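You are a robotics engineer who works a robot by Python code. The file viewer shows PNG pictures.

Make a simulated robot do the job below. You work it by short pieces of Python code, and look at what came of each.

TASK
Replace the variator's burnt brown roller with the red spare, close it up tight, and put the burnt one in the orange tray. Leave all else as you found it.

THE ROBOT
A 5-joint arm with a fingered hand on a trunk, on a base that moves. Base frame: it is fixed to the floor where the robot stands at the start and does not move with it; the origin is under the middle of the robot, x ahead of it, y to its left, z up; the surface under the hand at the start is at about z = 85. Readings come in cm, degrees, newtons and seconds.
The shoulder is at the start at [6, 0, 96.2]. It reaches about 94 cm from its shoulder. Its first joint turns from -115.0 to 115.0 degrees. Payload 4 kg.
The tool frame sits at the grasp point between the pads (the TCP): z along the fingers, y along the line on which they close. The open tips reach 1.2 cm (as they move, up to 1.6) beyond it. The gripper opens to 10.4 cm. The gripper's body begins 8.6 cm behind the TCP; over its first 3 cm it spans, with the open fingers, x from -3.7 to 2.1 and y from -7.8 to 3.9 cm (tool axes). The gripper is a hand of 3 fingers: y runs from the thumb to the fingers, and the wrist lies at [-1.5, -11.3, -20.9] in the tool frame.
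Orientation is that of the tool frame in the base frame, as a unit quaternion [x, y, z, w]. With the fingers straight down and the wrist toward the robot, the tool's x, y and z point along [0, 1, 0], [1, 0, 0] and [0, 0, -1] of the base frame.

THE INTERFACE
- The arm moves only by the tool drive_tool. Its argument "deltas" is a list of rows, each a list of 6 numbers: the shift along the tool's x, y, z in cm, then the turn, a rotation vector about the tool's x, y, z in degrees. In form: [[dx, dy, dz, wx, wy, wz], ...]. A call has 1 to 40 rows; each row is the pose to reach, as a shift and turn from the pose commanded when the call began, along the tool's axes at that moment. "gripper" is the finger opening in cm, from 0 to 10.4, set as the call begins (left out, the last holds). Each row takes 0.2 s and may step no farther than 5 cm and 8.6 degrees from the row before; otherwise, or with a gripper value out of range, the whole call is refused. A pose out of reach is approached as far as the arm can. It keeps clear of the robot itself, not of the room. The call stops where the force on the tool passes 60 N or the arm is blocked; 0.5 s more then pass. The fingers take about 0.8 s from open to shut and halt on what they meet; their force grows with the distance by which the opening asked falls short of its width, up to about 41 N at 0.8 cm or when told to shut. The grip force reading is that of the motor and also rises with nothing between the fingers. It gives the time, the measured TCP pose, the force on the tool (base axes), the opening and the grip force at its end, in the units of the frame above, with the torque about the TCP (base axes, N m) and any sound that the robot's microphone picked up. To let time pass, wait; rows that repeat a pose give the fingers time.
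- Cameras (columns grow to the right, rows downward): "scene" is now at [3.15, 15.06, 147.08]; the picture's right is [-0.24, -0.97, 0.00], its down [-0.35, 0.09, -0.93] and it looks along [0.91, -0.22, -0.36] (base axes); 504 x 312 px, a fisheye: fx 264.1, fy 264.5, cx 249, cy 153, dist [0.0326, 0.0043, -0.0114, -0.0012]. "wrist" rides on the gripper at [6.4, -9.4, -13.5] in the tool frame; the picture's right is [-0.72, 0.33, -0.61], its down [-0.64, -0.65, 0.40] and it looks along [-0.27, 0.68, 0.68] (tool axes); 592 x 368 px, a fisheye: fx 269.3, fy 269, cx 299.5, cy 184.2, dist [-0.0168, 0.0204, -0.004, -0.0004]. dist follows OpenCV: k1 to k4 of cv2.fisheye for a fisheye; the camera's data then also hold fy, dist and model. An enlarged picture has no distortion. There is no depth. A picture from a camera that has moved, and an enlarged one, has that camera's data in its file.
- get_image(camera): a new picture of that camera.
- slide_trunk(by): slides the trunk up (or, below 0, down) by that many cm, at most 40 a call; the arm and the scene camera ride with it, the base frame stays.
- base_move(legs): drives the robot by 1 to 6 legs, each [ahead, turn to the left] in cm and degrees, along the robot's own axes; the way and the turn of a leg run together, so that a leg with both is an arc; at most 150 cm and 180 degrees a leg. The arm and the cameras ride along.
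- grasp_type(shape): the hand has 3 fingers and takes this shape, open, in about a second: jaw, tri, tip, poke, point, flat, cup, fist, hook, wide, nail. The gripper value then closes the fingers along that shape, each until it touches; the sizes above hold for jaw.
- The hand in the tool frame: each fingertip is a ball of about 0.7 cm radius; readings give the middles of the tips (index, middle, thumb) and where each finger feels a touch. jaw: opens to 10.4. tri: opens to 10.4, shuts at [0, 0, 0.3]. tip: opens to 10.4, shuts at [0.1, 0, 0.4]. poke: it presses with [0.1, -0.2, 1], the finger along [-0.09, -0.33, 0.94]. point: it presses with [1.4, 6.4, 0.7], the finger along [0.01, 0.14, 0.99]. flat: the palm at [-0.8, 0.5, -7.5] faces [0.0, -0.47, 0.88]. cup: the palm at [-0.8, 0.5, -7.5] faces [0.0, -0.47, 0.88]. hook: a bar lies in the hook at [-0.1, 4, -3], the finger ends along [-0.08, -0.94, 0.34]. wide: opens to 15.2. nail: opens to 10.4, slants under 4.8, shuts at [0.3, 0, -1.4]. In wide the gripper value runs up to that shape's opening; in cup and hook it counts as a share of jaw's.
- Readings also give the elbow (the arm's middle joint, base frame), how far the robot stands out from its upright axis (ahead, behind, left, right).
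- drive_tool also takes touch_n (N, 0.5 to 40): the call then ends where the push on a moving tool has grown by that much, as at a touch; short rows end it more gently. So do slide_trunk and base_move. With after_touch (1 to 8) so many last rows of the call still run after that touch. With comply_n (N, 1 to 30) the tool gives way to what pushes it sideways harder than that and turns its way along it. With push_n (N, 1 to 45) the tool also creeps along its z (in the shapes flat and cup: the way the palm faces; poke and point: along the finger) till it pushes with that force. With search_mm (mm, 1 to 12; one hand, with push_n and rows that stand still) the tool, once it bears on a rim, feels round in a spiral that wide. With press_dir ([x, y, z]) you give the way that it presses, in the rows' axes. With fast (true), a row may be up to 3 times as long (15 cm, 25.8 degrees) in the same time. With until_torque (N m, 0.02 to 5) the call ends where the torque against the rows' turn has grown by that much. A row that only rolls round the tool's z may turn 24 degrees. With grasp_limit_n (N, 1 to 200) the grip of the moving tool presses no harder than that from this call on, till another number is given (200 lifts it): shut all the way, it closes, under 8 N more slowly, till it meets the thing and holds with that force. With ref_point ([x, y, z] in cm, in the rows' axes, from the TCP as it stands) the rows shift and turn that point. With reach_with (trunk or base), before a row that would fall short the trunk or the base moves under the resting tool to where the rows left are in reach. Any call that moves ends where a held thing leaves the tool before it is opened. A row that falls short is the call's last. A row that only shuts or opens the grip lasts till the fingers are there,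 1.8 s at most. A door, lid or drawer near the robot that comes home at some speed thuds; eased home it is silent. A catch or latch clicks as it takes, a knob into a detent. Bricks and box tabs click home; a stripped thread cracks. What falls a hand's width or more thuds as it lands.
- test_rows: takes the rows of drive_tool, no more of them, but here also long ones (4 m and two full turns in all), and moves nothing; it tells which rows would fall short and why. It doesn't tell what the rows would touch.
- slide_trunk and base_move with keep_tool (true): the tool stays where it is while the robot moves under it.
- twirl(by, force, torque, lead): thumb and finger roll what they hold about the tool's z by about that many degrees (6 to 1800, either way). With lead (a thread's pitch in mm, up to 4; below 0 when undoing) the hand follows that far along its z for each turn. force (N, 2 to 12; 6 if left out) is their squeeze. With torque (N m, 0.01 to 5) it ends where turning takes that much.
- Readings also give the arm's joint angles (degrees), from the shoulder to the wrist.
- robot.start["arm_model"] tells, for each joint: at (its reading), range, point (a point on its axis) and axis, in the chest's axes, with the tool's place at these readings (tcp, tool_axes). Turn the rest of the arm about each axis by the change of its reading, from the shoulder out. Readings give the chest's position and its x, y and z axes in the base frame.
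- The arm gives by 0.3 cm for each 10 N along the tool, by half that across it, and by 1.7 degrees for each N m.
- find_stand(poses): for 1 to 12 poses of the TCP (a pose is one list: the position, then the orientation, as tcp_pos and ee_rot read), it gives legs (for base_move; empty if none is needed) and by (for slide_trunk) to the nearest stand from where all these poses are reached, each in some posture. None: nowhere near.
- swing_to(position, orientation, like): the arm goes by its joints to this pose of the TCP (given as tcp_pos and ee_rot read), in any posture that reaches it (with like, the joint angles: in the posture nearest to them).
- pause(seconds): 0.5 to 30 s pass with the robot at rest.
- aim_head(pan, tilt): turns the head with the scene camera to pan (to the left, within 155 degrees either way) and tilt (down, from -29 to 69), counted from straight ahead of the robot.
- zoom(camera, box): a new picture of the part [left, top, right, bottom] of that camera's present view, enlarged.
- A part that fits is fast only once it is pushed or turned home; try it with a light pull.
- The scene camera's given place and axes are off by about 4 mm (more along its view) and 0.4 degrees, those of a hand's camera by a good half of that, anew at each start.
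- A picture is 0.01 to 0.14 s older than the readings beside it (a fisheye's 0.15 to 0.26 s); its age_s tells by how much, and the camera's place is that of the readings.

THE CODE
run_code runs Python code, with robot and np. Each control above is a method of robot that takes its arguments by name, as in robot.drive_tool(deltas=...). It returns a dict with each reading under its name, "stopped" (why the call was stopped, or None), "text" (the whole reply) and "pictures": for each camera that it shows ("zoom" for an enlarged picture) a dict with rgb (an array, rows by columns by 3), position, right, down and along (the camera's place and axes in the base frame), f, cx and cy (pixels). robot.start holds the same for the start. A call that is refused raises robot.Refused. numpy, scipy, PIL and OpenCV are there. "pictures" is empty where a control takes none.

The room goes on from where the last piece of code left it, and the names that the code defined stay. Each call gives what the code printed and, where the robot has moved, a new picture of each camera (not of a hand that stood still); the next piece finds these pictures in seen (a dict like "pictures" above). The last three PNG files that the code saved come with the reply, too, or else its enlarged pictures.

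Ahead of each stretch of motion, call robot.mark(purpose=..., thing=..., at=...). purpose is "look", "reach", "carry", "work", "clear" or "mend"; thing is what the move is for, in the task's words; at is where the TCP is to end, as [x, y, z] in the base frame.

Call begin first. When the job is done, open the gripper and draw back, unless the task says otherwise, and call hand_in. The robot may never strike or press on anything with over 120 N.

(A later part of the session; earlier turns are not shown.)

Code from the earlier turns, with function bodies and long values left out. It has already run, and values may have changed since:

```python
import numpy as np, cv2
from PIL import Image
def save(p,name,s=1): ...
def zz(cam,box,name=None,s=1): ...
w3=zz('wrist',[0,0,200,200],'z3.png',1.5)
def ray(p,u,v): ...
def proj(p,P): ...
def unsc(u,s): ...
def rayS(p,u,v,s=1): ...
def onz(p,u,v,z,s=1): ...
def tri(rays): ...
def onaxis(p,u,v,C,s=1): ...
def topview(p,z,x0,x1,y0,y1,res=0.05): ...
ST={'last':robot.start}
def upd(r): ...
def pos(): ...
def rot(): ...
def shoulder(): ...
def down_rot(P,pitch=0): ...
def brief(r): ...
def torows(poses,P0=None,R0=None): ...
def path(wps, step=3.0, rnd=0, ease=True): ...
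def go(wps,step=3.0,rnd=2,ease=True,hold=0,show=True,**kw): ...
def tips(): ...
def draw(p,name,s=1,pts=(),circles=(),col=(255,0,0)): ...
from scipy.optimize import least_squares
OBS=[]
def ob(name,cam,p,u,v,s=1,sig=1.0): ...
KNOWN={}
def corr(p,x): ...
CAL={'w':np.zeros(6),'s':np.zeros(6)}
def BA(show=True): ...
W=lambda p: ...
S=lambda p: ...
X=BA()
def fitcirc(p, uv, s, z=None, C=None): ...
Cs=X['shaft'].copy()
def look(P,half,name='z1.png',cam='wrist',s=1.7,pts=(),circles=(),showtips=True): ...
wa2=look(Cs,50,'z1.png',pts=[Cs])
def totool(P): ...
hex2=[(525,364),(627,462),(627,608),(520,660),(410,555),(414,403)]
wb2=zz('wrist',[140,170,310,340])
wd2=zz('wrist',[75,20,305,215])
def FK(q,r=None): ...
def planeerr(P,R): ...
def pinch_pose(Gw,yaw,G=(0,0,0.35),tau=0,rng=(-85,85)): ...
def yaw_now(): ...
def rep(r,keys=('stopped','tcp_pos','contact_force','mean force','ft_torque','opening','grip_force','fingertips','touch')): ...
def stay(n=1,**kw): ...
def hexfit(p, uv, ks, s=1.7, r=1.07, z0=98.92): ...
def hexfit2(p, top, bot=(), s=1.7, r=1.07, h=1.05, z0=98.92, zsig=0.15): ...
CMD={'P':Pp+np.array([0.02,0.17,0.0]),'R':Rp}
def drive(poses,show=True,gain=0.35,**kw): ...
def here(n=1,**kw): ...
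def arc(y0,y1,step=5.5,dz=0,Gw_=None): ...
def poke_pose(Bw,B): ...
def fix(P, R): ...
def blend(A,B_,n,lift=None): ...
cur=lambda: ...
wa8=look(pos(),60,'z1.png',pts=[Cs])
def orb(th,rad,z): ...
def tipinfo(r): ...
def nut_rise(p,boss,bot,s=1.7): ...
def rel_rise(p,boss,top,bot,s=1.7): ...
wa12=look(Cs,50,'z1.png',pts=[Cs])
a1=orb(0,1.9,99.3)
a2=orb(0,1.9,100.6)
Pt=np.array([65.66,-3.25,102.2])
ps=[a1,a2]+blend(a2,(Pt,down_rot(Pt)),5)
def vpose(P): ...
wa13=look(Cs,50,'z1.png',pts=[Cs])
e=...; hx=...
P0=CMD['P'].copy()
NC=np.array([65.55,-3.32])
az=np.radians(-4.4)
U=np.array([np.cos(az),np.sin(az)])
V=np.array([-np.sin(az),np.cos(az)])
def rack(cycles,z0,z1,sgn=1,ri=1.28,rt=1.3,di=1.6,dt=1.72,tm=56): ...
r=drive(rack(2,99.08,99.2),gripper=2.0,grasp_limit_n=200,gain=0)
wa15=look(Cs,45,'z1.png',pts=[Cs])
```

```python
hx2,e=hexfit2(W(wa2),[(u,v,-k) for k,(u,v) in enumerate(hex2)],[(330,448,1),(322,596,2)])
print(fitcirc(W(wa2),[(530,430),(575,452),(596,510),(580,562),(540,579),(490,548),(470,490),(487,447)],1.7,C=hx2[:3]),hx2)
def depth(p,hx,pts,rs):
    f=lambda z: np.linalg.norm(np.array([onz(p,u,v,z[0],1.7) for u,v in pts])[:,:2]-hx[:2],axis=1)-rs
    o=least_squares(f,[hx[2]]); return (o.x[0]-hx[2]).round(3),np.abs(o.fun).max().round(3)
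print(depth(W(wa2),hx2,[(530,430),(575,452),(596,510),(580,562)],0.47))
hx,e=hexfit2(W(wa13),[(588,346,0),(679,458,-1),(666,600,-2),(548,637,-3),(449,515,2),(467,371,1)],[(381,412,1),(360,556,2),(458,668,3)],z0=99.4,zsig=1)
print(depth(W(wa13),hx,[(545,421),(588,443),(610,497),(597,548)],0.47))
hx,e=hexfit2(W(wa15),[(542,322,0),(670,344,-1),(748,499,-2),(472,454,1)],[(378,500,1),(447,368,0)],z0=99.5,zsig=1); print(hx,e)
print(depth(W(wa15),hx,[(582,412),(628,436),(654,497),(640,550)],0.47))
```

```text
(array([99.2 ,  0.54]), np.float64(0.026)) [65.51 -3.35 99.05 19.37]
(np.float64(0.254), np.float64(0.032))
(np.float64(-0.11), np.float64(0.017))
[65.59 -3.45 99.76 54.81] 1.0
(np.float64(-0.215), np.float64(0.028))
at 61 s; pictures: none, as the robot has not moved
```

```python
def rack2(cycles,z0,z1,sgn=1,r=1.22,di=1.66,dt=1.86,first=True,last=True):
    sw=[(-72,1.85),(-58,r+.08),(-29,r),(0,r),(29,r),(58,r),(78,r+.2),(86,1.9)]
    def I(t,rr): t=np.radians(t); return (rr*np.cos(t)-di,sgn*rr*np.sin(t))
    def T(t,rr): t=np.radians(t); rr+=0.1; return (-rr*np.cos(t)+dt,-sgn*rr*np.sin(t))
    pts=[]
    if first: pts+=[I(0,1.55),I(14,r)]+[I(*s) for s in sw[4:]]
    else: pts+=[I(*s) for s in sw]
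    pts+=[T(*s) for s in sw]
    for c in range(cycles-1): pts+=[I(*s) for s in sw]+[T(*s) for s in sw]
    if last: pts+=[I(*s) for s in sw[:4]]+[(0.1,0)]*2
    return [vpose([*(NC+u*U+v*V),z0+(z1-z0)*i/len(pts)]) for i,(u,v) in enumerate(pts)]
NC=np.array([65.56,-3.3])
CMD['P']=CMD['P']+[0,0,0.2]
r=drive(rack2(2,99.35,99.5),gain=0)
wa16=look(Cs,45,'z1.png',pts=[Cs])
```

```text
err [-0.01  0.05 -0.09] [ 0.08 -0.08  0.1 ]
t 68.7 yaw -4.6 {'tcp_pos': [65.65, -3.26, 99.41], 'contact_force': [-0.2, -0.6, 0.5], 'ft_torque': [-0.02, -0.01, 0.0], 'opening': 1.96, 'grip_force': 0.0, 'fingertips': [[-0.01, 1.68, 0.42], [-0.79, -0.37, -4.75], [-0.07, -1.78, 0.35]]} []
at 69 s; pictures: scene, wrist, z1.png
```

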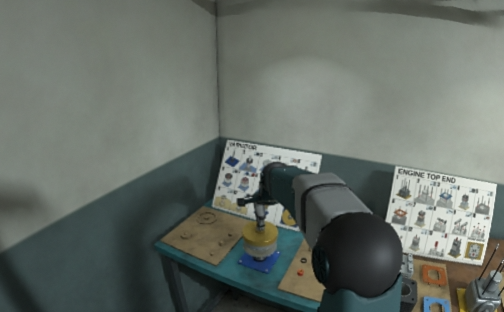

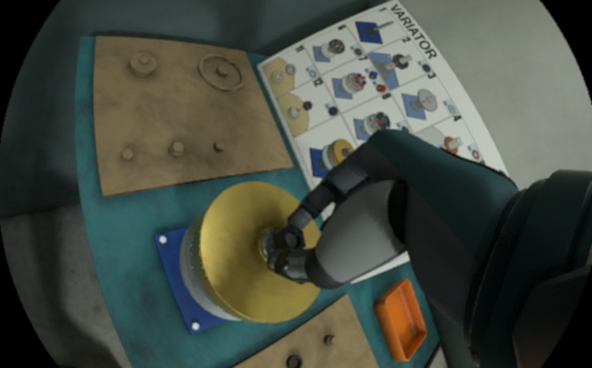

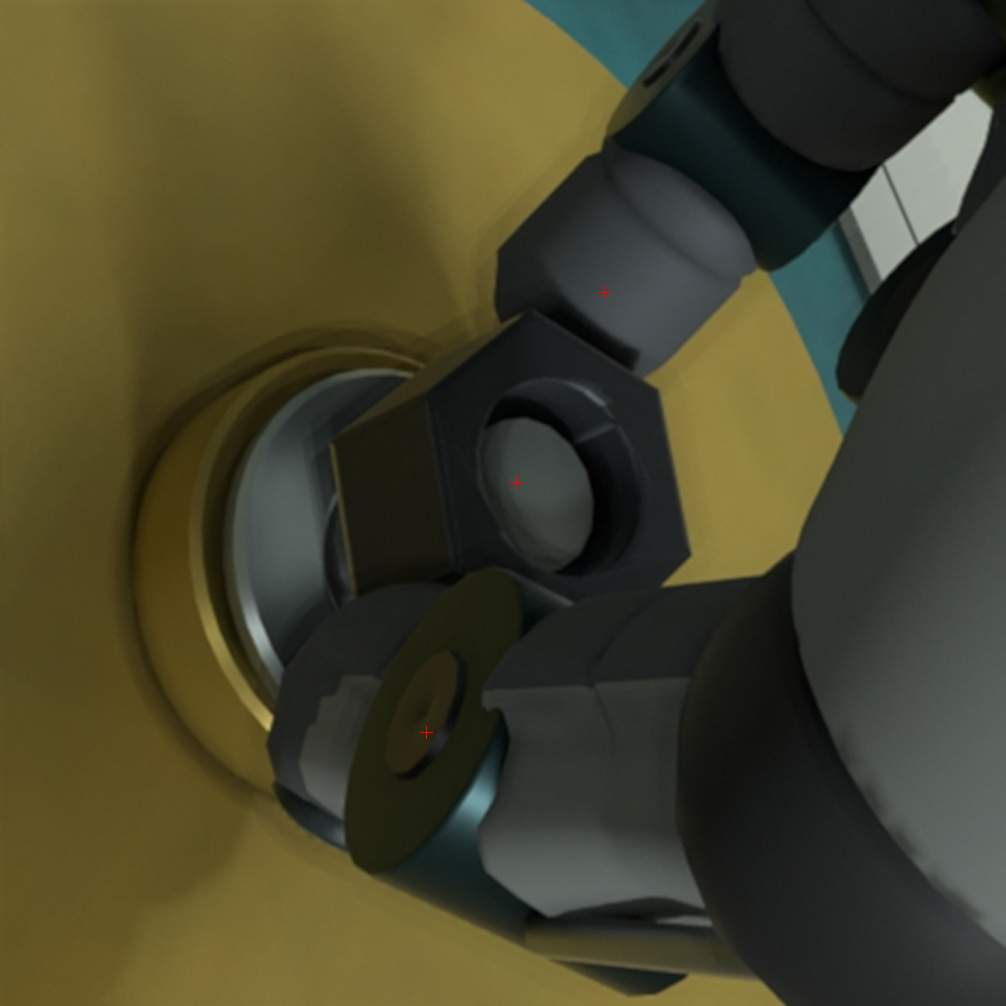

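```python
hx,e=hexfit2(W(wa16),[(530,309,0),(659,391,-1),(691,554,-2),(428,398,1)],[(331,444,1)],z0=99.5,zsig=1); print(hx,e)
print(depth(W(wa16),hx,[(525,417),(568,441),(594,502),(580,552)],0.47))
Q=onz(W(wa16),615,425,hx[2]-0.08,1.7)-hx[:3]; print(np.degrees(np.arctan2(Q[1],Q[0])),Q)
hx13,e=hexfit2(W(wa13),[(588,346,0),(679,458,-1),(666,600,-2),(548,637,-3),(449,515,2),(467,371,1)],[(381,412,1),(360,556,2),(458,668,3)],z0=99.4,zsig=1)
Q=onz(W(wa13),632,469,hx13[2]-0.08,1.7)-hx13[:3]; print(np.degrees(np.arctan2(Q[1],Q[0])),Q)
sa16=look(Cs,22,'z2.png','scene',2,showtips=False)
```

```text
[65.51 -3.21 99.6  34.21] 0.6
(np.float64(-0.297), np.float64(0.02))
-25.56131516097868 [ 0.6  -0.29 -0.08]
-46.088292854448014 [ 0.48 -0.5  -0.08]
at 69 s; pictures: z2.png
```

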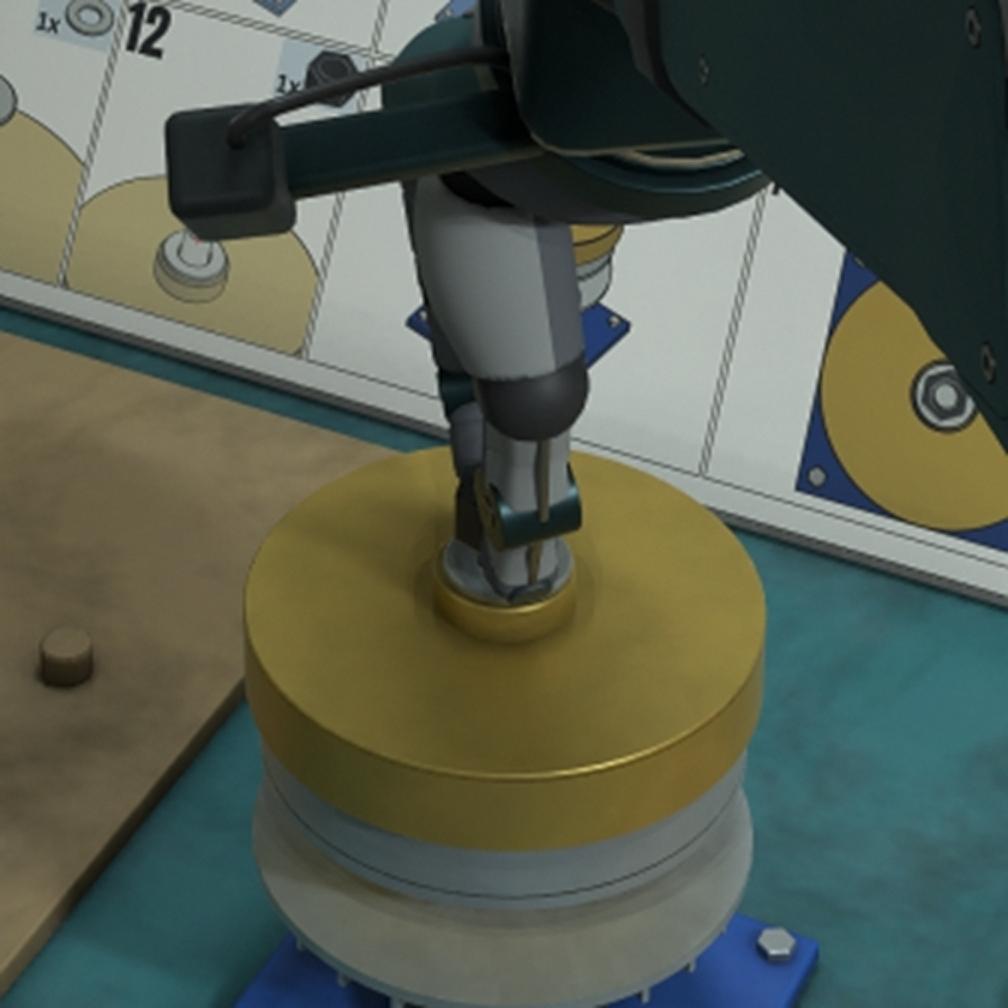

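```python
def crop(p,u,v,h=130,s=1.7,gam=0.55,k=4):
    x,y=int(u/s),int(v/s);hh=int(h/s)
    c=p['rgb'][y-hh:y+hh,x-hh:x+hh].astype(float)/255
    c=np.clip(c/0.5,0,1)**gam
    return cv2.resize((c*255).astype(np.uint8),(480,480),interpolation=cv2.INTER_CUBIC)
Image.fromarray(np.hstack([crop(wa13,566,488),crop(wa15,610,476),crop(wa16,560,476)])).save('z1.png')
```

```text
at 69 s; pictures: z1.png
```

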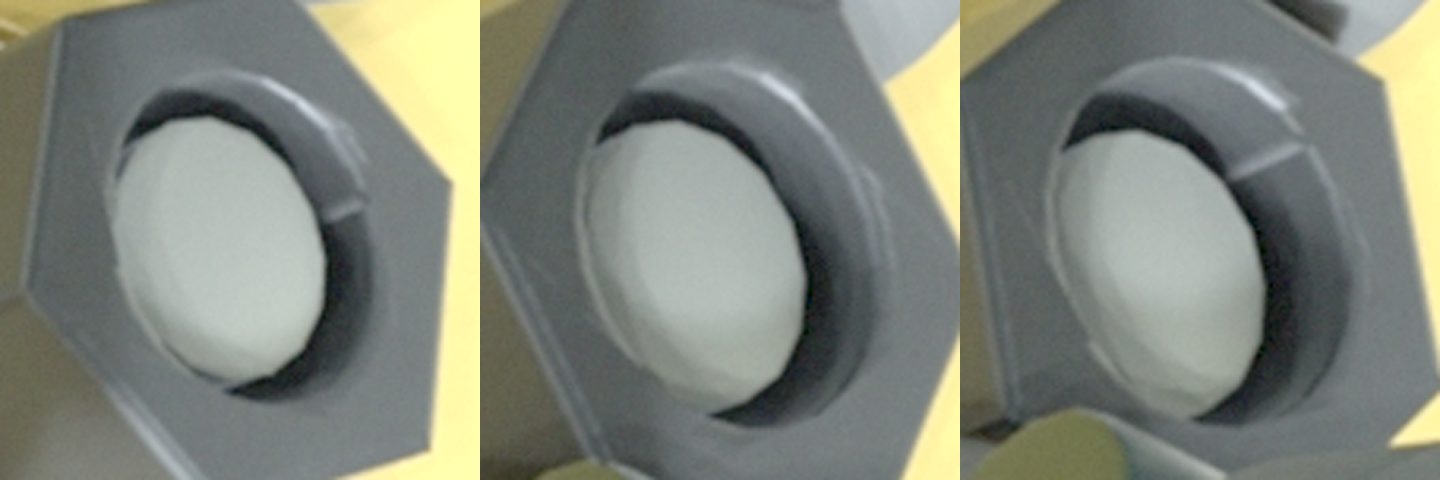

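```python
def rack3(cycles,z0,z1,sgn=1,r=1.1,di=1.66,dt=1.8):
    # pads roll the nut in turn; starts and ends centred on it
    half=[(1.12,-1.35),(r-0.18,-0.8),(r,-0.28),(r-0.02,0.28),(r-0.25,0.8),(0.75,1.35),(1.35,1.55)]
    I=lambda a,b:(a-di,sgn*b); T=lambda a,b:(-a-0.08+dt,-sgn*b)
    pts=[I(1.3,0)]+[I(*h) for h in half[3:]]+[T(*h) for h in half]
    for c in range(cycles-1): pts+=[I(*h) for h in half]+[T(*h) for h in half]
    pts+=[I(*h) for h in half[:3]]+[(-0.1,0),(0.08,0),(0.08,0)]
    return [vpose([*(NC+u*U+v*V),z0+(z1-z0)*i/len(pts)]) for i,(u,v) in enumerate(pts)]
r=drive(rack3(2,99.5,99.6),gain=0)
wa17=look(Cs,45,'z1.png',pts=[Cs])
```

```text
err [ 0.03 -0.08  0.02] [ 0.08 -0.08  0.1 ]
t 75.4 yaw -4.6 {'tcp_pos': [65.67, -3.39, 99.62], 'contact_force': [-0.2, 0.4, -0.4], 'ft_torque': [0.01, -0.03, -0.01], 'opening': 2.06, 'grip_force': 0.3, 'fingertips': [[-0.01, 1.68, 0.42], [-0.79, -0.42, -4.71], [-0.07, -1.78, 0.35]], 'touch': [None, None, [0.08, -1.03, 0.36]]} []
at 75 s; pictures: scene, wrist, z1.png
```

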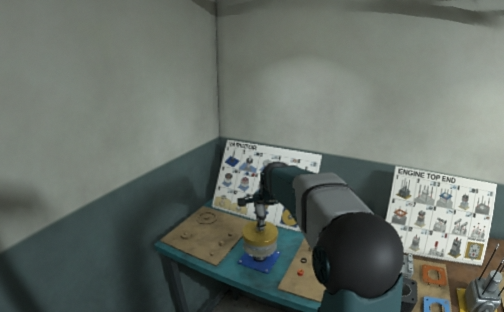

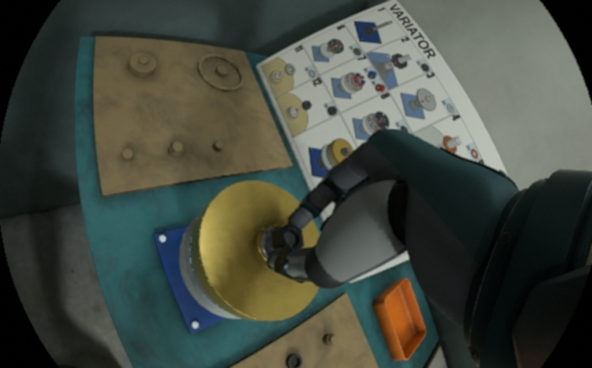

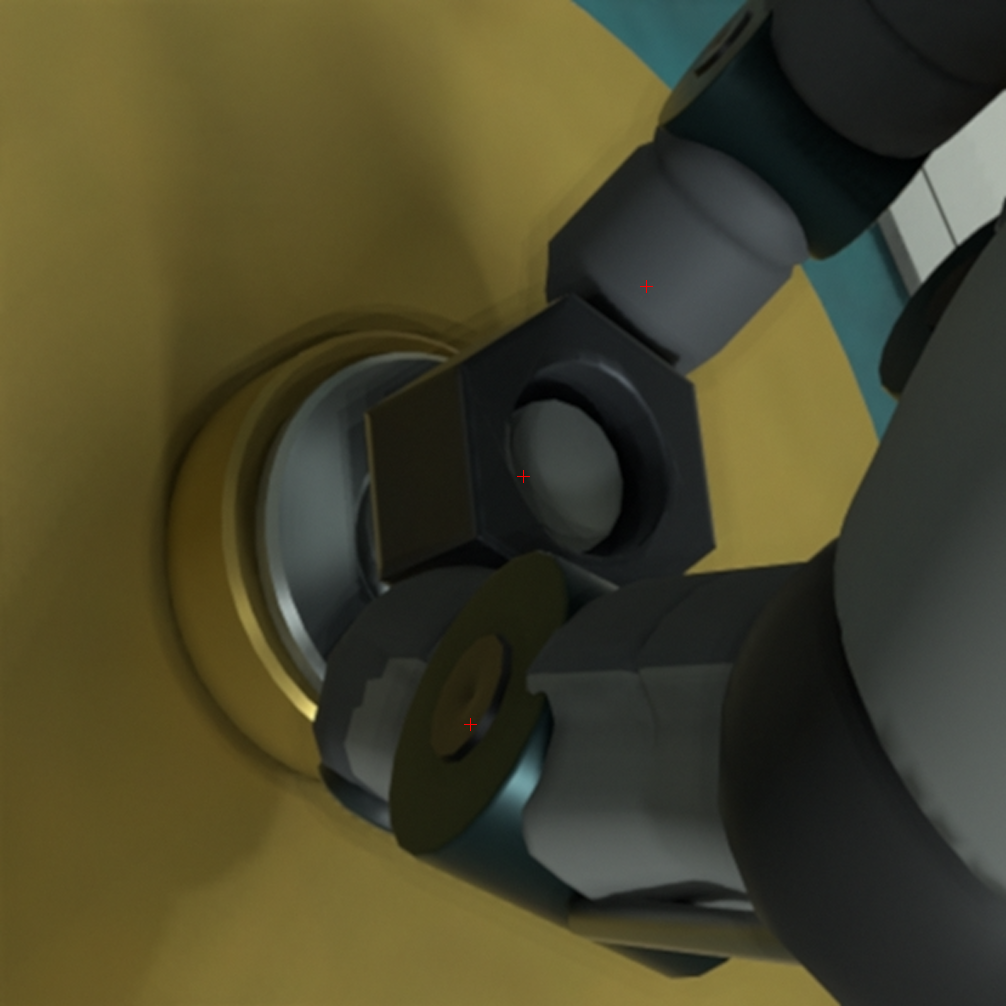

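```python
hx,e=hexfit2(W(wa17),[(570,293,0),(694,383,-1),(715,547,-2),(461,368,1),(476,536,2)],[(366,413,1),(381,582,2)],z0=99.5,zsig=1); print(hx,e)
print(depth(W(wa17),hx,[(552,399),(596,422),(623,484),(609,533)],0.47))
Image.fromarray(np.hstack([crop(wa16,560,476),crop(wa17,590,458)])).save('z1.png')
```

```text
[65.63 -3.28 99.68 29.26] 1.0
(np.float64(-0.288), np.float64(0.029))
at 75 s; pictures: z1.png
```

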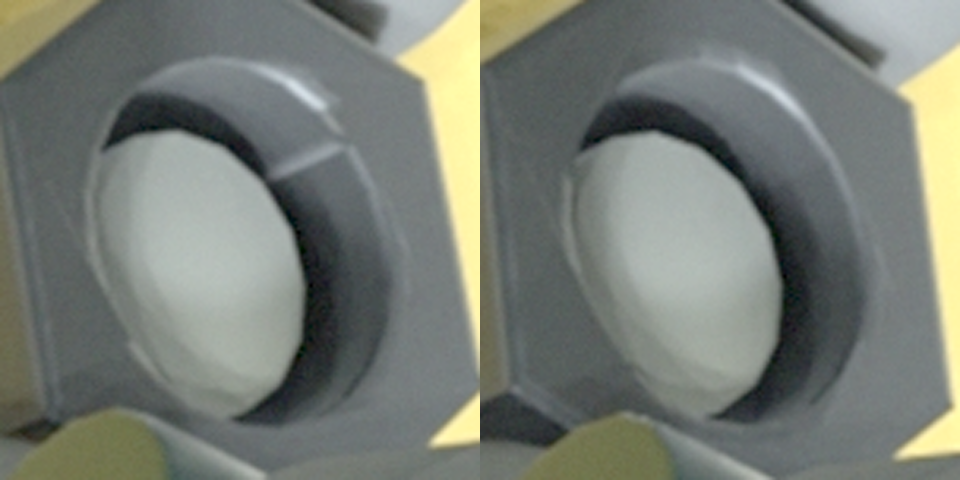

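```python
robot.mark(purpose='carry',thing='variator nut',at=[57.5,-9.5,86.4])
r=drive([vpose([65.64,-3.31,99.35])]*2,gain=0)
r=here(2,gripper=0,grasp_limit_n=9)
NUT_GRIP=dict(tcp=pos(),cmd=CMD['P'].copy(),r=ST['last'])
wa18=look(Cs,45,'z1.png',pts=[Cs])
P0=CMD['P'].copy()
r=drive([vpose(P0+[0,0,dz]) for dz in (0.1,0.2,0.35,0.55,0.8,1.1,1.5,1.5)],touch_n=4)
wa19=look(Cs+[0,0,.7],45,'z2.png',pts=[Cs])
```

```text
err [-0.01  0.18 -0.07] [ 0.08 -0.08  0.1 ]
t 76.7 yaw -4.6 {'tcp_pos': [65.63, -3.13, 99.28], 'contact_force': [-0.4, -0.9, 1.0], 'ft_torque': [0.02, -0.01, 0.0], 'opening': 2.06, 'grip_force': 0.1, 'fingertips': [[-0.01, 1.68, 0.42], [-0.79, -0.42, -4.71], [-0.07, -1.78, 0.35]], 'touch': [None, None, [0.0, -1.01, 0.37]]} []
   err [-0.03  0.19 -0.09] [ 0.08 -0.08  0.1 ]
t 78.1 yaw -4.6 {'tcp_pos': [65.61, -3.12, 99.26], 'contact_force': [-1.8, 0.5, 0.7], 'mean force': [-0.62, 0.15, 0.23], 'ft_torque': [-0.01, -0.01, -0.02], 'opening': 1.41, 'grip_force': 8.9, 'fingertips': [[0.02, 1.38, 0.44], [-0.94, -0.37, -5.31], [0.0, -1.51, 0.25]], 'touch': [[0.08, 0.9, 0.37], None, [0.07, -1.0, 0.31]]} []
   err [ 0.02 -0.05  0.04] [ 0.08 -0.08  0.1 ]
t 80.1 yaw -4.6 {'tcp_pos': [65.66, -3.36, 100.89], 'contact_force': [-1.2, -0.7, 0.3], 'ft_torque': [0.01, 0.0, -0.02], 'opening': 1.41, 'grip_force': 8.8, 'fingertips': [[0.02, 1.38, 0.44], [-0.77, -0.26, -5.83], [0.0, -1.51, 0.25]], 'touch': [[0.15, 0.91, 0.42], None, [0.06, -1.04, 0.34]]} []
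at 80 s; pictures: scene, wrist, z1.png, z2.png
```

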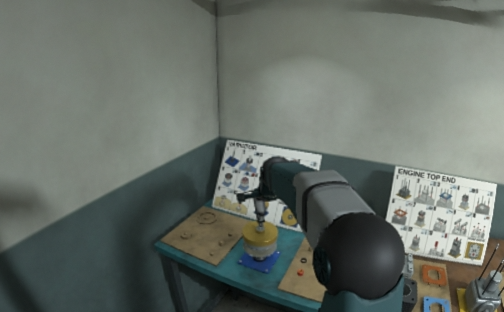

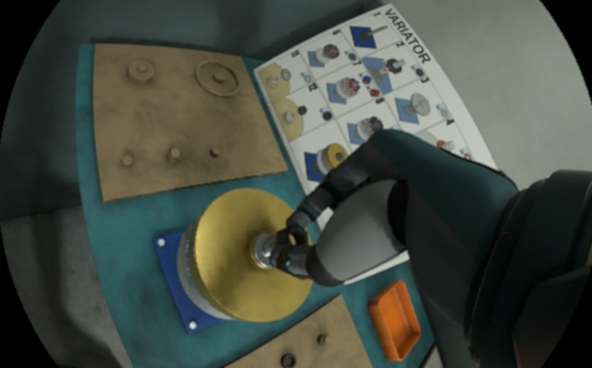

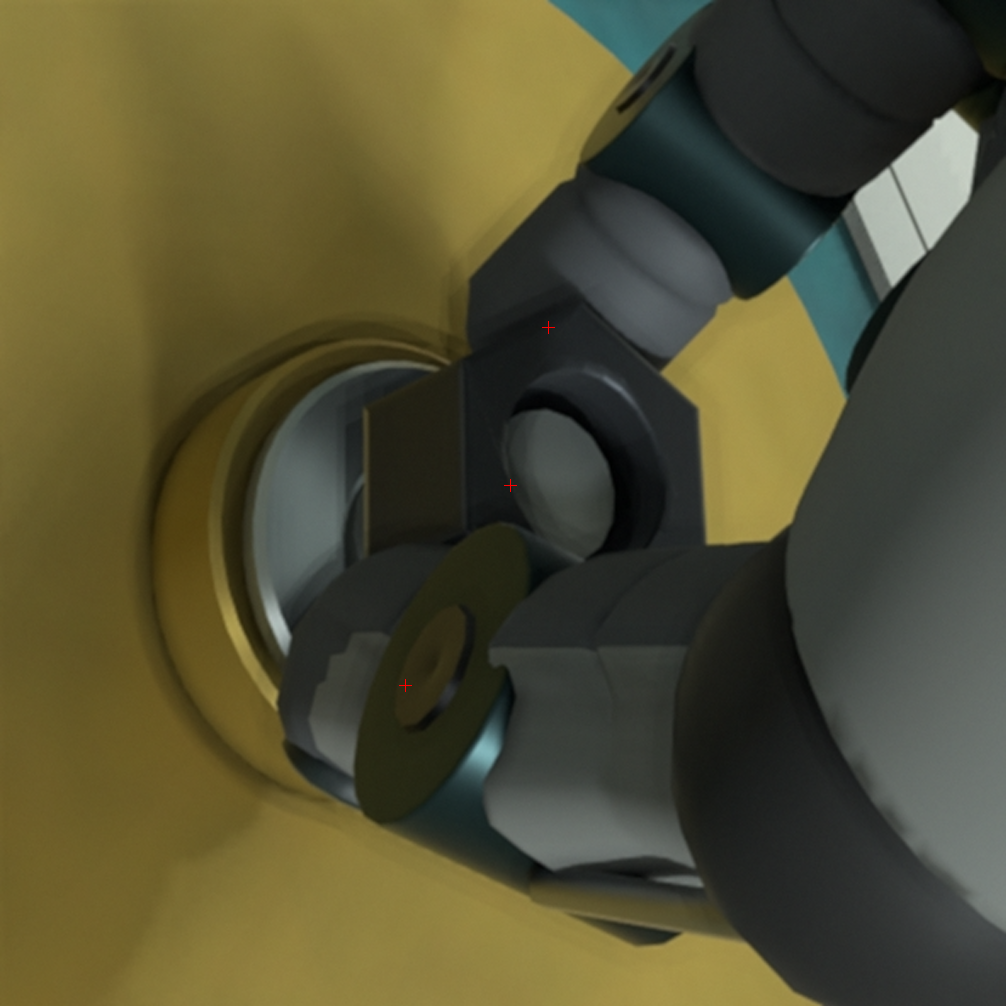

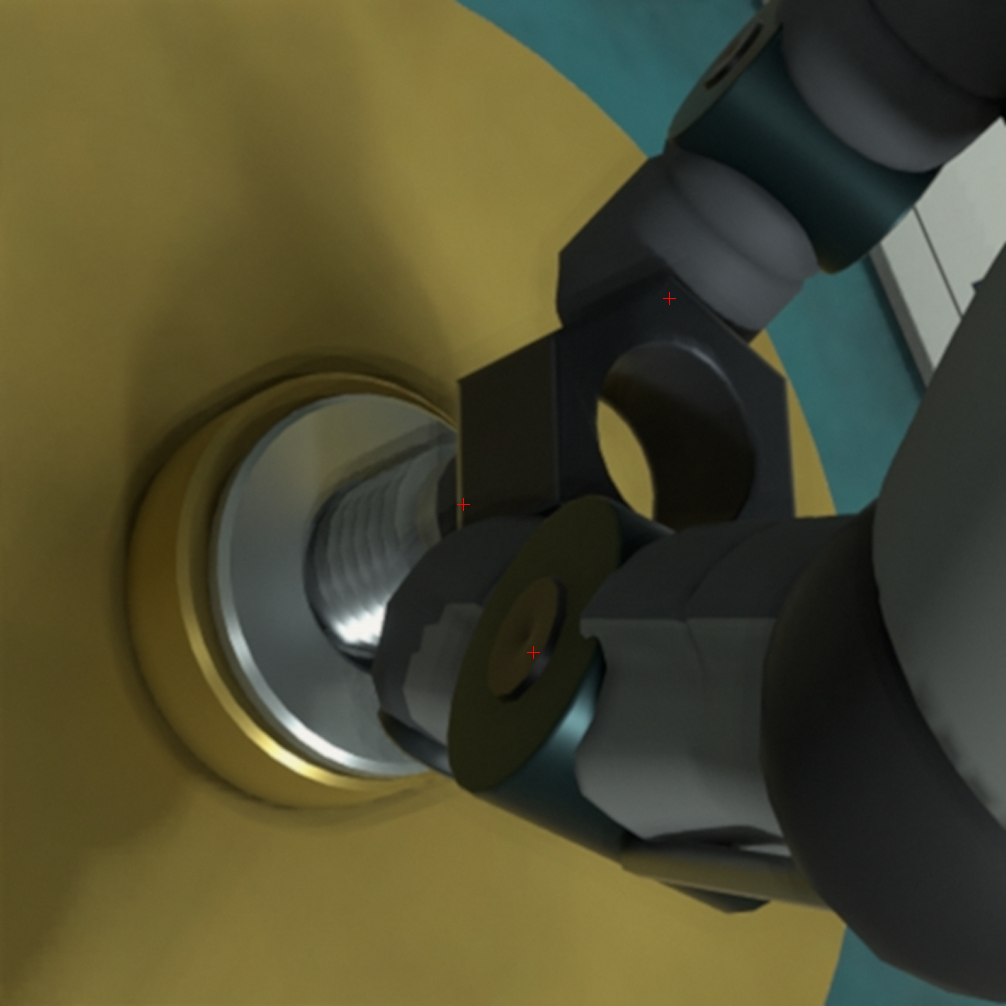

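```python
NUTP=np.array([65.8,-25.8])
robot.mark(purpose='carry',thing='variator nut',at=[65.8,-25.8,86.4])
def fly(wps,step=3.5,rnd=3,hold=0,**kw):
    ps=path([CMD['P']]+list(wps),step,rnd,True); ps+=[ps[-1]]*hold
    kw.setdefault('gain',0.15)
    return drive([vpose(P) for P in ps],**kw)
def sink(z,step=0.25,touch=3,**kw):
    P=CMD['P'].copy(); n=int(np.ceil(abs(P[2]-z)/step))
    kw.setdefault('gain',0.1)
    return drive([vpose([P[0],P[1],P[2]+(z-P[2])*i/n]) for i in range(1,n+1)],touch_n=touch,**kw)
r=fly([[65.7,-5,102],[65.8,-16,101],[*NUTP,93],[*NUTP,87.6]],rnd=5)
r=sink(85.9,0.2,3)
wn=look(pos(),60,'z1.png')
```

```text
err [-0.08  0.07 -0.05] [ 0.03 -0.25 -0.21]
t 83.2 yaw -24.3 {'tcp_pos': [65.72, -25.73, 87.55], 'contact_force': [0.1, -0.1, -0.8], 'ft_torque': [-0.02, 0.01, -0.05], 'opening': 1.41, 'grip_force': 8.7, 'fingertips': [[0.02, 1.38, 0.44], [-0.77, -0.26, -5.83], [0.0, -1.51, 0.25]], 'touch': [[0.08, 0.9, 0.33], None, [0.05, -1.06, 0.24]]} []
t 84.7 yaw -24.3 {'stopped': "stopped in row 5: the force on the tool changed by as much as was asked; the commanded pose now lies on the row's line, as far along as the tool got", 'tcp_pos': [65.53, -25.64, 86.96], 'contact_force': [0.9, -0.2, 1.0], 'ft_torque': [-0.04, -0.04, 0.0], 'opening': 1.42, 'grip_force': 9.1, 'fingertips': [[0.02, 1.38, 0.44], [-0.77, -0.26, -5.83], [0.0, -1.51, 0.25]], 'touch': [[0.15, 0.93, 0.52], None, [-0.02, -1.04, 0.28]]} []
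at 85 s; pictures: scene, wrist, z1.png
```

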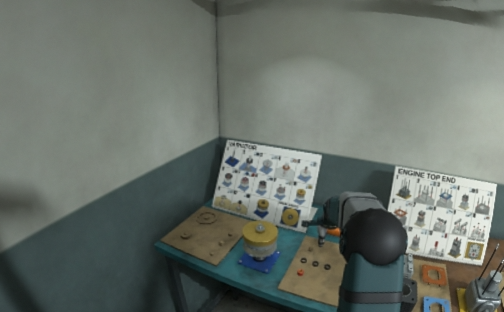

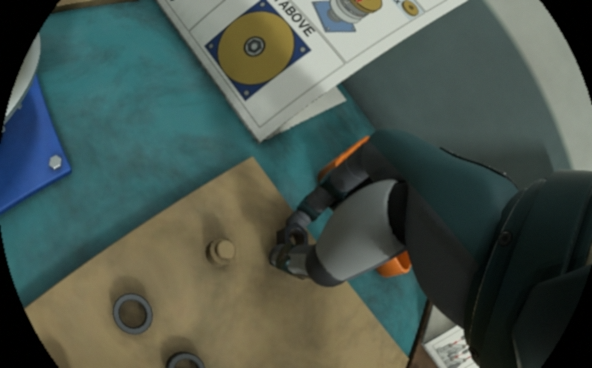

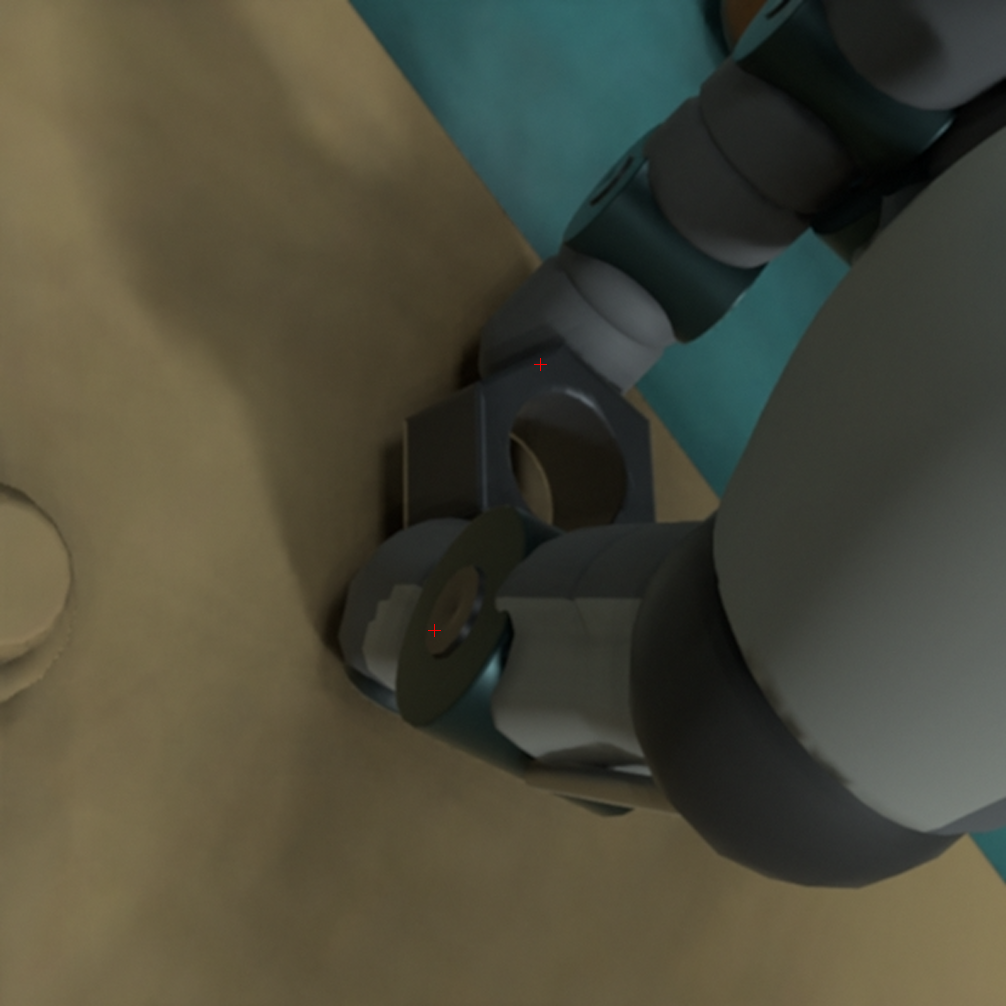

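```python
wn1=zz('wrist',[100,220,248,368]); draw(W(wn1),'z1.png',1.7,pts=list(X.values()))
wn2=zz('wrist',[30,110,290,280]); draw(W(wn2),'z2.png',1.7,pts=list(X.values()))
sn=look(pos(),22,'z3.png','scene',2,pts=list(X.values()))
```

```text
at 85 s; pictures: z1.png, z2.png, z3.png
```

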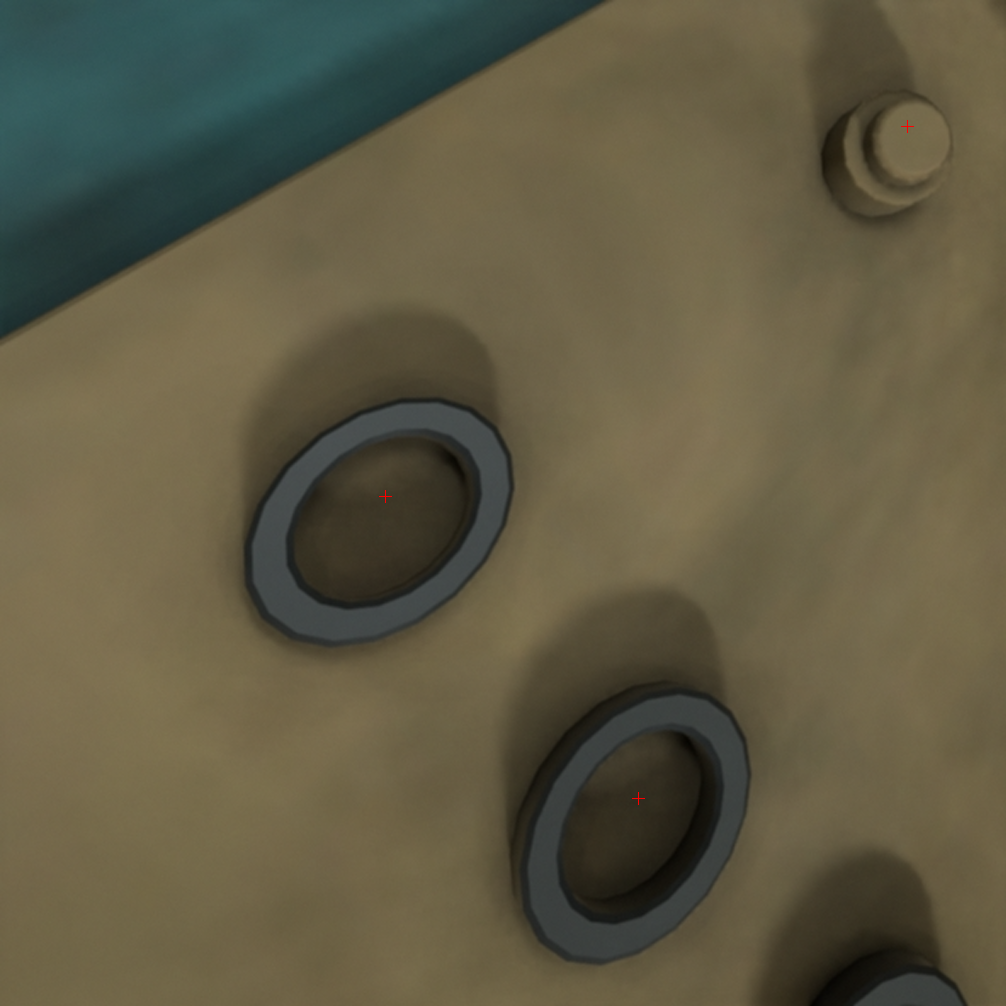

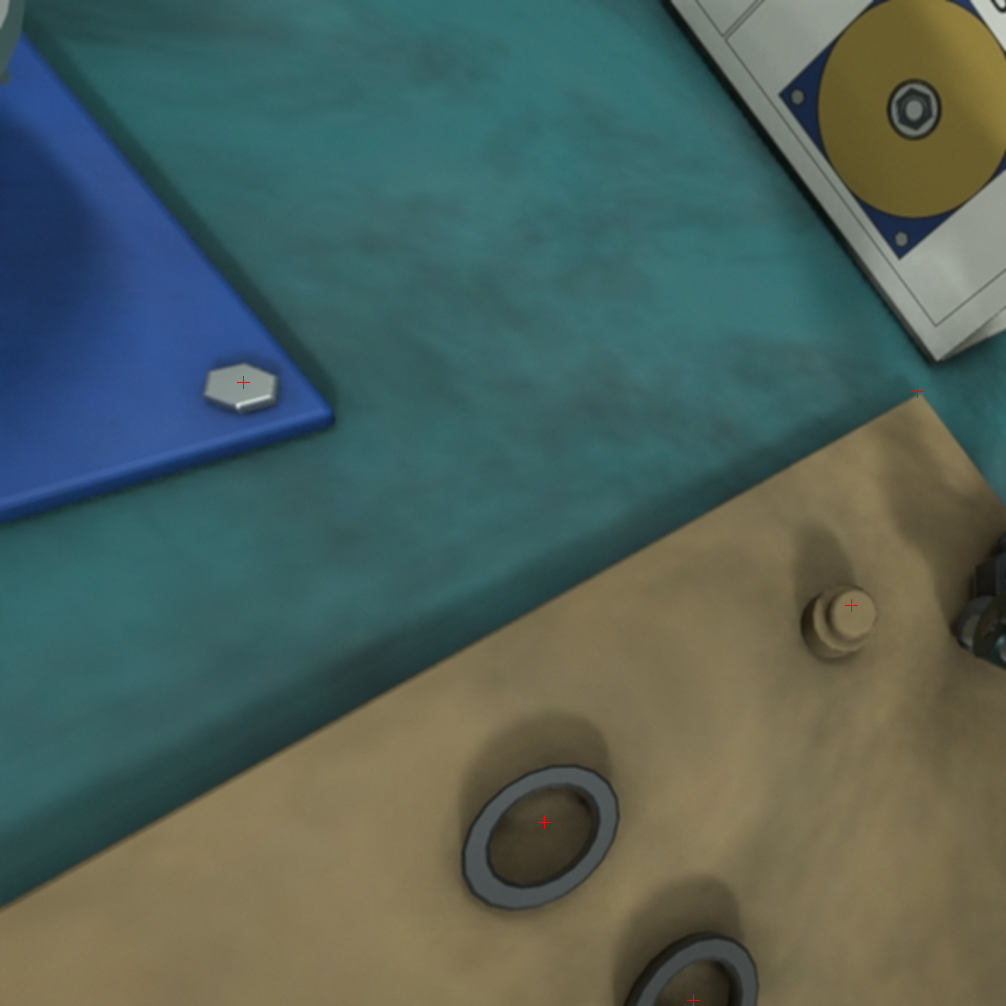

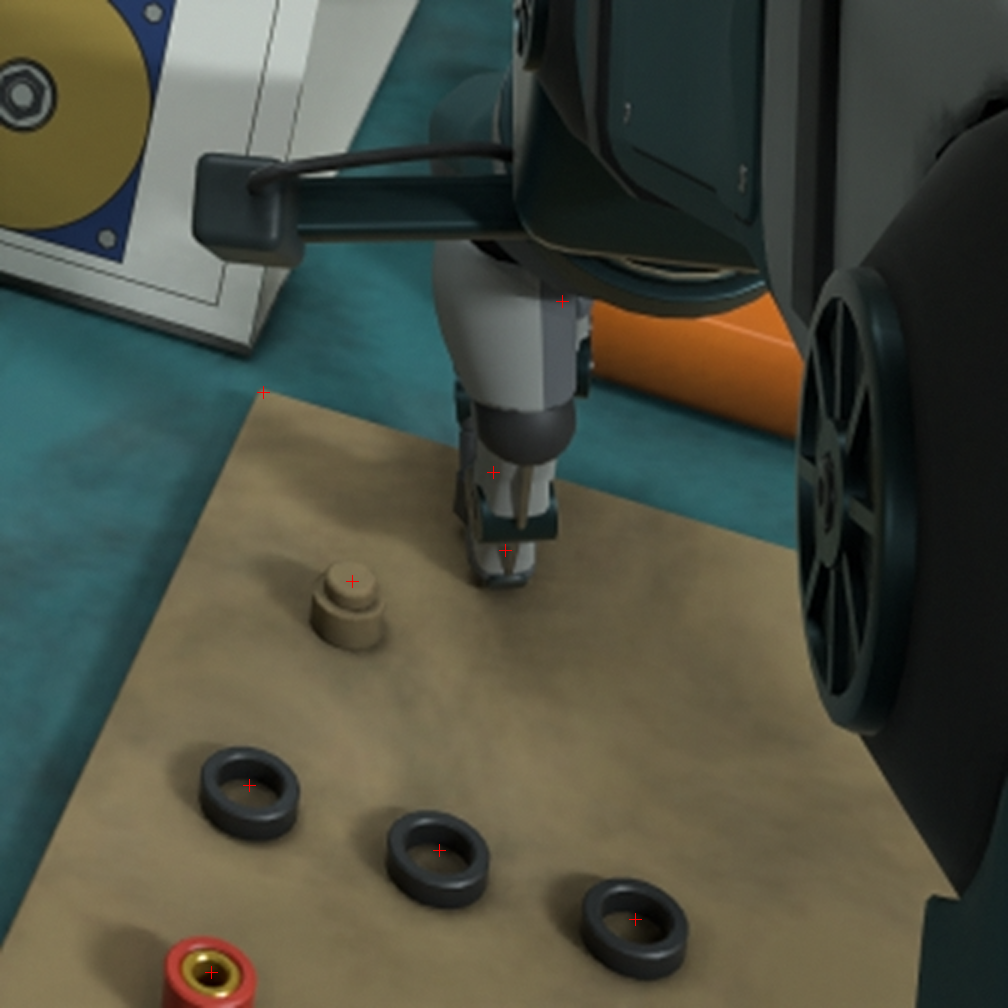

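```python
ob('ring1','w',wn1,384,517,1.7,1.5); ob('ring2','w',wn1,640,824,1.7,1.5); ob('pegS','w',wn1,914,138,1.7,1.5)
ob('b1','w',wn2,242,386,1.7); ob('mc','w',wn2,920,394,1.7)
ob('shBR','w',wn2,937,360,1.7,1.5); ob('shBR','w',w3,557,768,1.5,1.5); ob('shBR','s',sn,249,347,2,2)
ob('shaft','w',wa2,532,503,1.7,1.5); ob('b2','w',wb2,270,351,1.7); ob('b3','w',wb2,413,831,1.7)
for k,w_ in [('ringpeg',(763,463)),('big',(468,385)),('p1',(767,697)),('p2',(634,695)),('p3',(442,709)),('Lc1',(184,219)),('Lc2',(330,848)),('Lc3',(827,406)),('Lc4',(976,757))]: ob(k,'w',wd2,*w_,1.7)
ob('shaft','w',wa8,265,874,1.7,2); ob('Lc4','w',wa8,143,379,1.7,2)
def vid(o): return (o[1],)+tuple(np.round(o[2]['position'],2))
def BA(show=True,sp=0.06,sr=0.15):
    names=sorted({o[0] for o in OBS if o[0] not in KNOWN})
    names=[n for n in names if sum(o[0]==n for o in OBS)>1]
    X0=np.array([tri([ray(o[2],o[3],o[4]) for o in OBS if o[0]==n])[0] for n in names])
    use=[o for o in OBS if o[0] in names or o[0] in KNOWN]
    views=sorted({vid(o) for o in use if o[1]=='w'}); nv=len(views); n0=12+6*nv
    def f(x):
        cal={'w':x[:6],'s':x[6:12]}; X=dict(zip(names,x[n0:].reshape(-1,3))); X.update(KNOWN)
        dv=dict(zip(views,x[12:n0].reshape(-1,6))); res=[]
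        for o in use:
            n,c,p,u,v,sg=o
            q=corr(p,cal[c]+dv.get(vid(o),0)); d=np.linalg.norm(X[n]-q['position'])
            res+=list((proj(q,X[n])-[u,v])/np.hypot(sg,0.015/d*p['f']))
        res+=list(x[:3]/0.2)+list(x[3:6]/0.25)+list(x[6:9]/np.array([.35,.35,.6]))+list(x[9:12]/0.4)
        res+=list((x[12:n0].reshape(-1,6)/np.r_[[sp]*3,[sr]*3]).ravel())
        return np.array(res)
    s=least_squares(f,np.r_[CAL['w'],CAL['s'],np.zeros(6*nv),X0.ravel()],loss='soft_l1',f_scale=2)
    CAL['w']=s.x[:6];CAL['s']=s.x[6:12]
    sd=np.sqrt(np.diag(np.linalg.inv(s.jac.T@s.jac)))
    X=dict(zip(names,s.x[n0:].reshape(-1,3)))
    if show:
        print('w',CAL['w'],sd[:6]);print('s',CAL['s'],sd[6:12])
        for i,v in enumerate(views): print(np.array(v[1:]),s.x[12+6*i:18+6*i])
        for i,n in enumerate(names): print(n,X[n],sd[n0+3*i:n0+3+3*i])
        rr=s.fun[:2*len(use)].reshape(-1,2)
        print('rms',np.sqrt((rr**2).mean()),[(o[0],o[1],rr[i].round(1)) for i,o in enumerate(use) if np.abs(rr[i]).max()>2])
    return X
X=BA()
```

```text
w [-0.21 -0.35 -0.28 -0.12 -0.1  -0.14] [0.08 0.08 0.15 0.17 0.16 0.16]
s [-0.24  0.03 -0.41  0.24 -0.12  0.05] [0.23 0.23 0.24 0.17 0.17 0.16]
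[ 53.89 -23.59 115.49] [-0.02  0.01  0.   -0.04  0.02 -0.05]
[ 54.9    3.88 112.72] [-0.1   0.02 -0.02 -0.02 -0.16  0.06]
[ 56.52   3.87 112.45] [ 0.01 -0.04  0.04  0.09 -0.04 -0.3 ]
[ 56.67   3.38 115.86] [ 0.1   0.02 -0.05 -0.16  0.18  0.14]
[ 59.51 -15.9  100.5 ] [-0.02 -0.03  0.    0.07 -0.03  0.02]
Lc1 [81.08 29.88 85.45] [0.25 0.17 0.23]
Lc2 [64.82 11.11 85.58] [0.16 0.1  0.2 ]
Lc3 [101.91  12.04  85.42] [0.7  0.17 0.46]
Lc4 [85.85 -6.74 85.33] [0.22 0.14 0.22]
b1 [66.1  -9.91 85.66] [0.13 0.11 0.17]
b2 [65.08  3.32 85.65] [0.14 0.09 0.19]
b3 [58.95 -3.78 85.74] [0.12 0.1  0.18]
big [81.91 20.17 87.1 ] [0.26 0.15 0.24]
mc [ 71.93 -22.73  85.48] [0.2  0.15 0.24]
p1 [78.87  4.1  86.64] [0.31 0.11 0.31]
p2 [74.53  7.97 86.99] [0.22 0.11 0.25]
p3 [70.02 11.85 86.49] [0.18 0.11 0.22]
pegL [ 43.28 -23.36  87.24] [0.11 0.12 0.19]
pegS [ 63.91 -21.    86.92] [0.12 0.12 0.17]
red [ 54.41 -13.17  87.05] [0.11 0.1  0.17]
ring1 [ 59.45 -16.45  86.27] [0.11 0.11 0.17]
ring2 [ 56.81 -19.46  86.34] [0.11 0.11 0.17]
ring3 [ 54.21 -22.47  86.35] [0.12 0.12 0.18]
ringpeg [91.52 11.46 86.61] [0.49 0.14 0.37]
shBR [ 74.08 -23.46  85.02] [0.29 0.18 0.31]
shTL [112.89  -1.28 111.04] [0.74 0.19 0.22]
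shTR [ 85.57 -33.3  111.22] [0.5  0.27 0.2 ]
shaft [65.53 -3.19 99.17] [0.13 0.09 0.15]
rms 0.31964563161615844 []
at 85 s; pictures: none, as the robot has not moved
```

```python
NUT_DOWN=dict(cmd=CMD['P'].copy(),tcp=pos())
Cs=X['shaft'].copy()
robot.mark(purpose='clear',thing='variator nut',at=[65.7,-25.7,90])
r=here(2,gripper=3.0)
robot.mark(purpose='reach',thing='variator cover',at=[65.55,-3.2,97.9])
P0=CMD['P'].copy()
r=fly([P0+[0,0,8],[65.7,-16,102],[Cs[0],Cs[1],102.5]],rnd=5)
r=upd(robot.grasp_type(shape='tri')); rep(r)
r=drive([vpose([Cs[0],Cs[1],z]) for z in (102.2,101.6,101.1,100.9,100.9,100.9)],gripper=4.4,gain=0.15)
wc1=look(Cs,60,'z1.png',pts=[Cs])
sn2=look([65.8,-25.7,86],22,'z2.png','scene',2,showtips=False)
```

```text
err [0. 0. 0.] [0. 0. 0.]
t 86.2 yaw -24.3 {'tcp_pos': [65.53, -25.64, 86.96], 'contact_force': [-0.2, 1.3, 0.8], 'mean force': [-0.05, -0.13, 0.57], 'ft_torque': [-0.01, 0.0, -0.01], 'opening': 3.17, 'grip_force': 0.1, 'fingertips': [[-0.01, 2.4, 0.42], [-0.9, -0.46, -4.78], [0.0, -2.33, 0.32]]} []
   err [ 0.22 -0.09  0.23] [0.01 0.16 0.37]
t 89.4 yaw -4.8 {'tcp_pos': [65.75, -3.28, 102.73], 'contact_force': [0.1, 0.0, 0.2], 'ft_torque': [0.02, -0.01, 0.05], 'opening': 3.16, 'grip_force': 0.1, 'fingertips': [[-0.01, 2.4, 0.42], [-0.91, -0.4, -4.68], [0.0, -2.33, 0.32]]} []
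t 90.3 yaw -4.8 {'tcp_pos': [65.76, -3.28, 102.71], 'contact_force': [-1.5, 1.0, -0.8], 'ft_torque': [0.02, -0.03, 0.0], 'opening': 10.03, 'grip_force': 0.0, 'fingertips': [[0.75, 5.52, 0.37], [-0.89, 5.43, 0.39], [-0.01, -5.93, 0.14]]} []
   err [0.23 0.01 0.18] [0.01 0.16 0.36]
t 92.0 yaw -4.8 {'tcp_pos': [65.76, -3.18, 101.08], 'contact_force': [0.8, 0.5, 0.0], 'mean force': [0.15, -0.06, -0.12], 'ft_torque': [0.02, 0.01, -0.04], 'opening': 4.22, 'grip_force': 0.2, 'fingertips': [[0.8, 2.74, 0.48], [-0.88, 2.75, 0.26], [-0.08, -2.66, 0.33]]} []
at 92 s; pictures: scene, wrist, z1.png, z2.png
```

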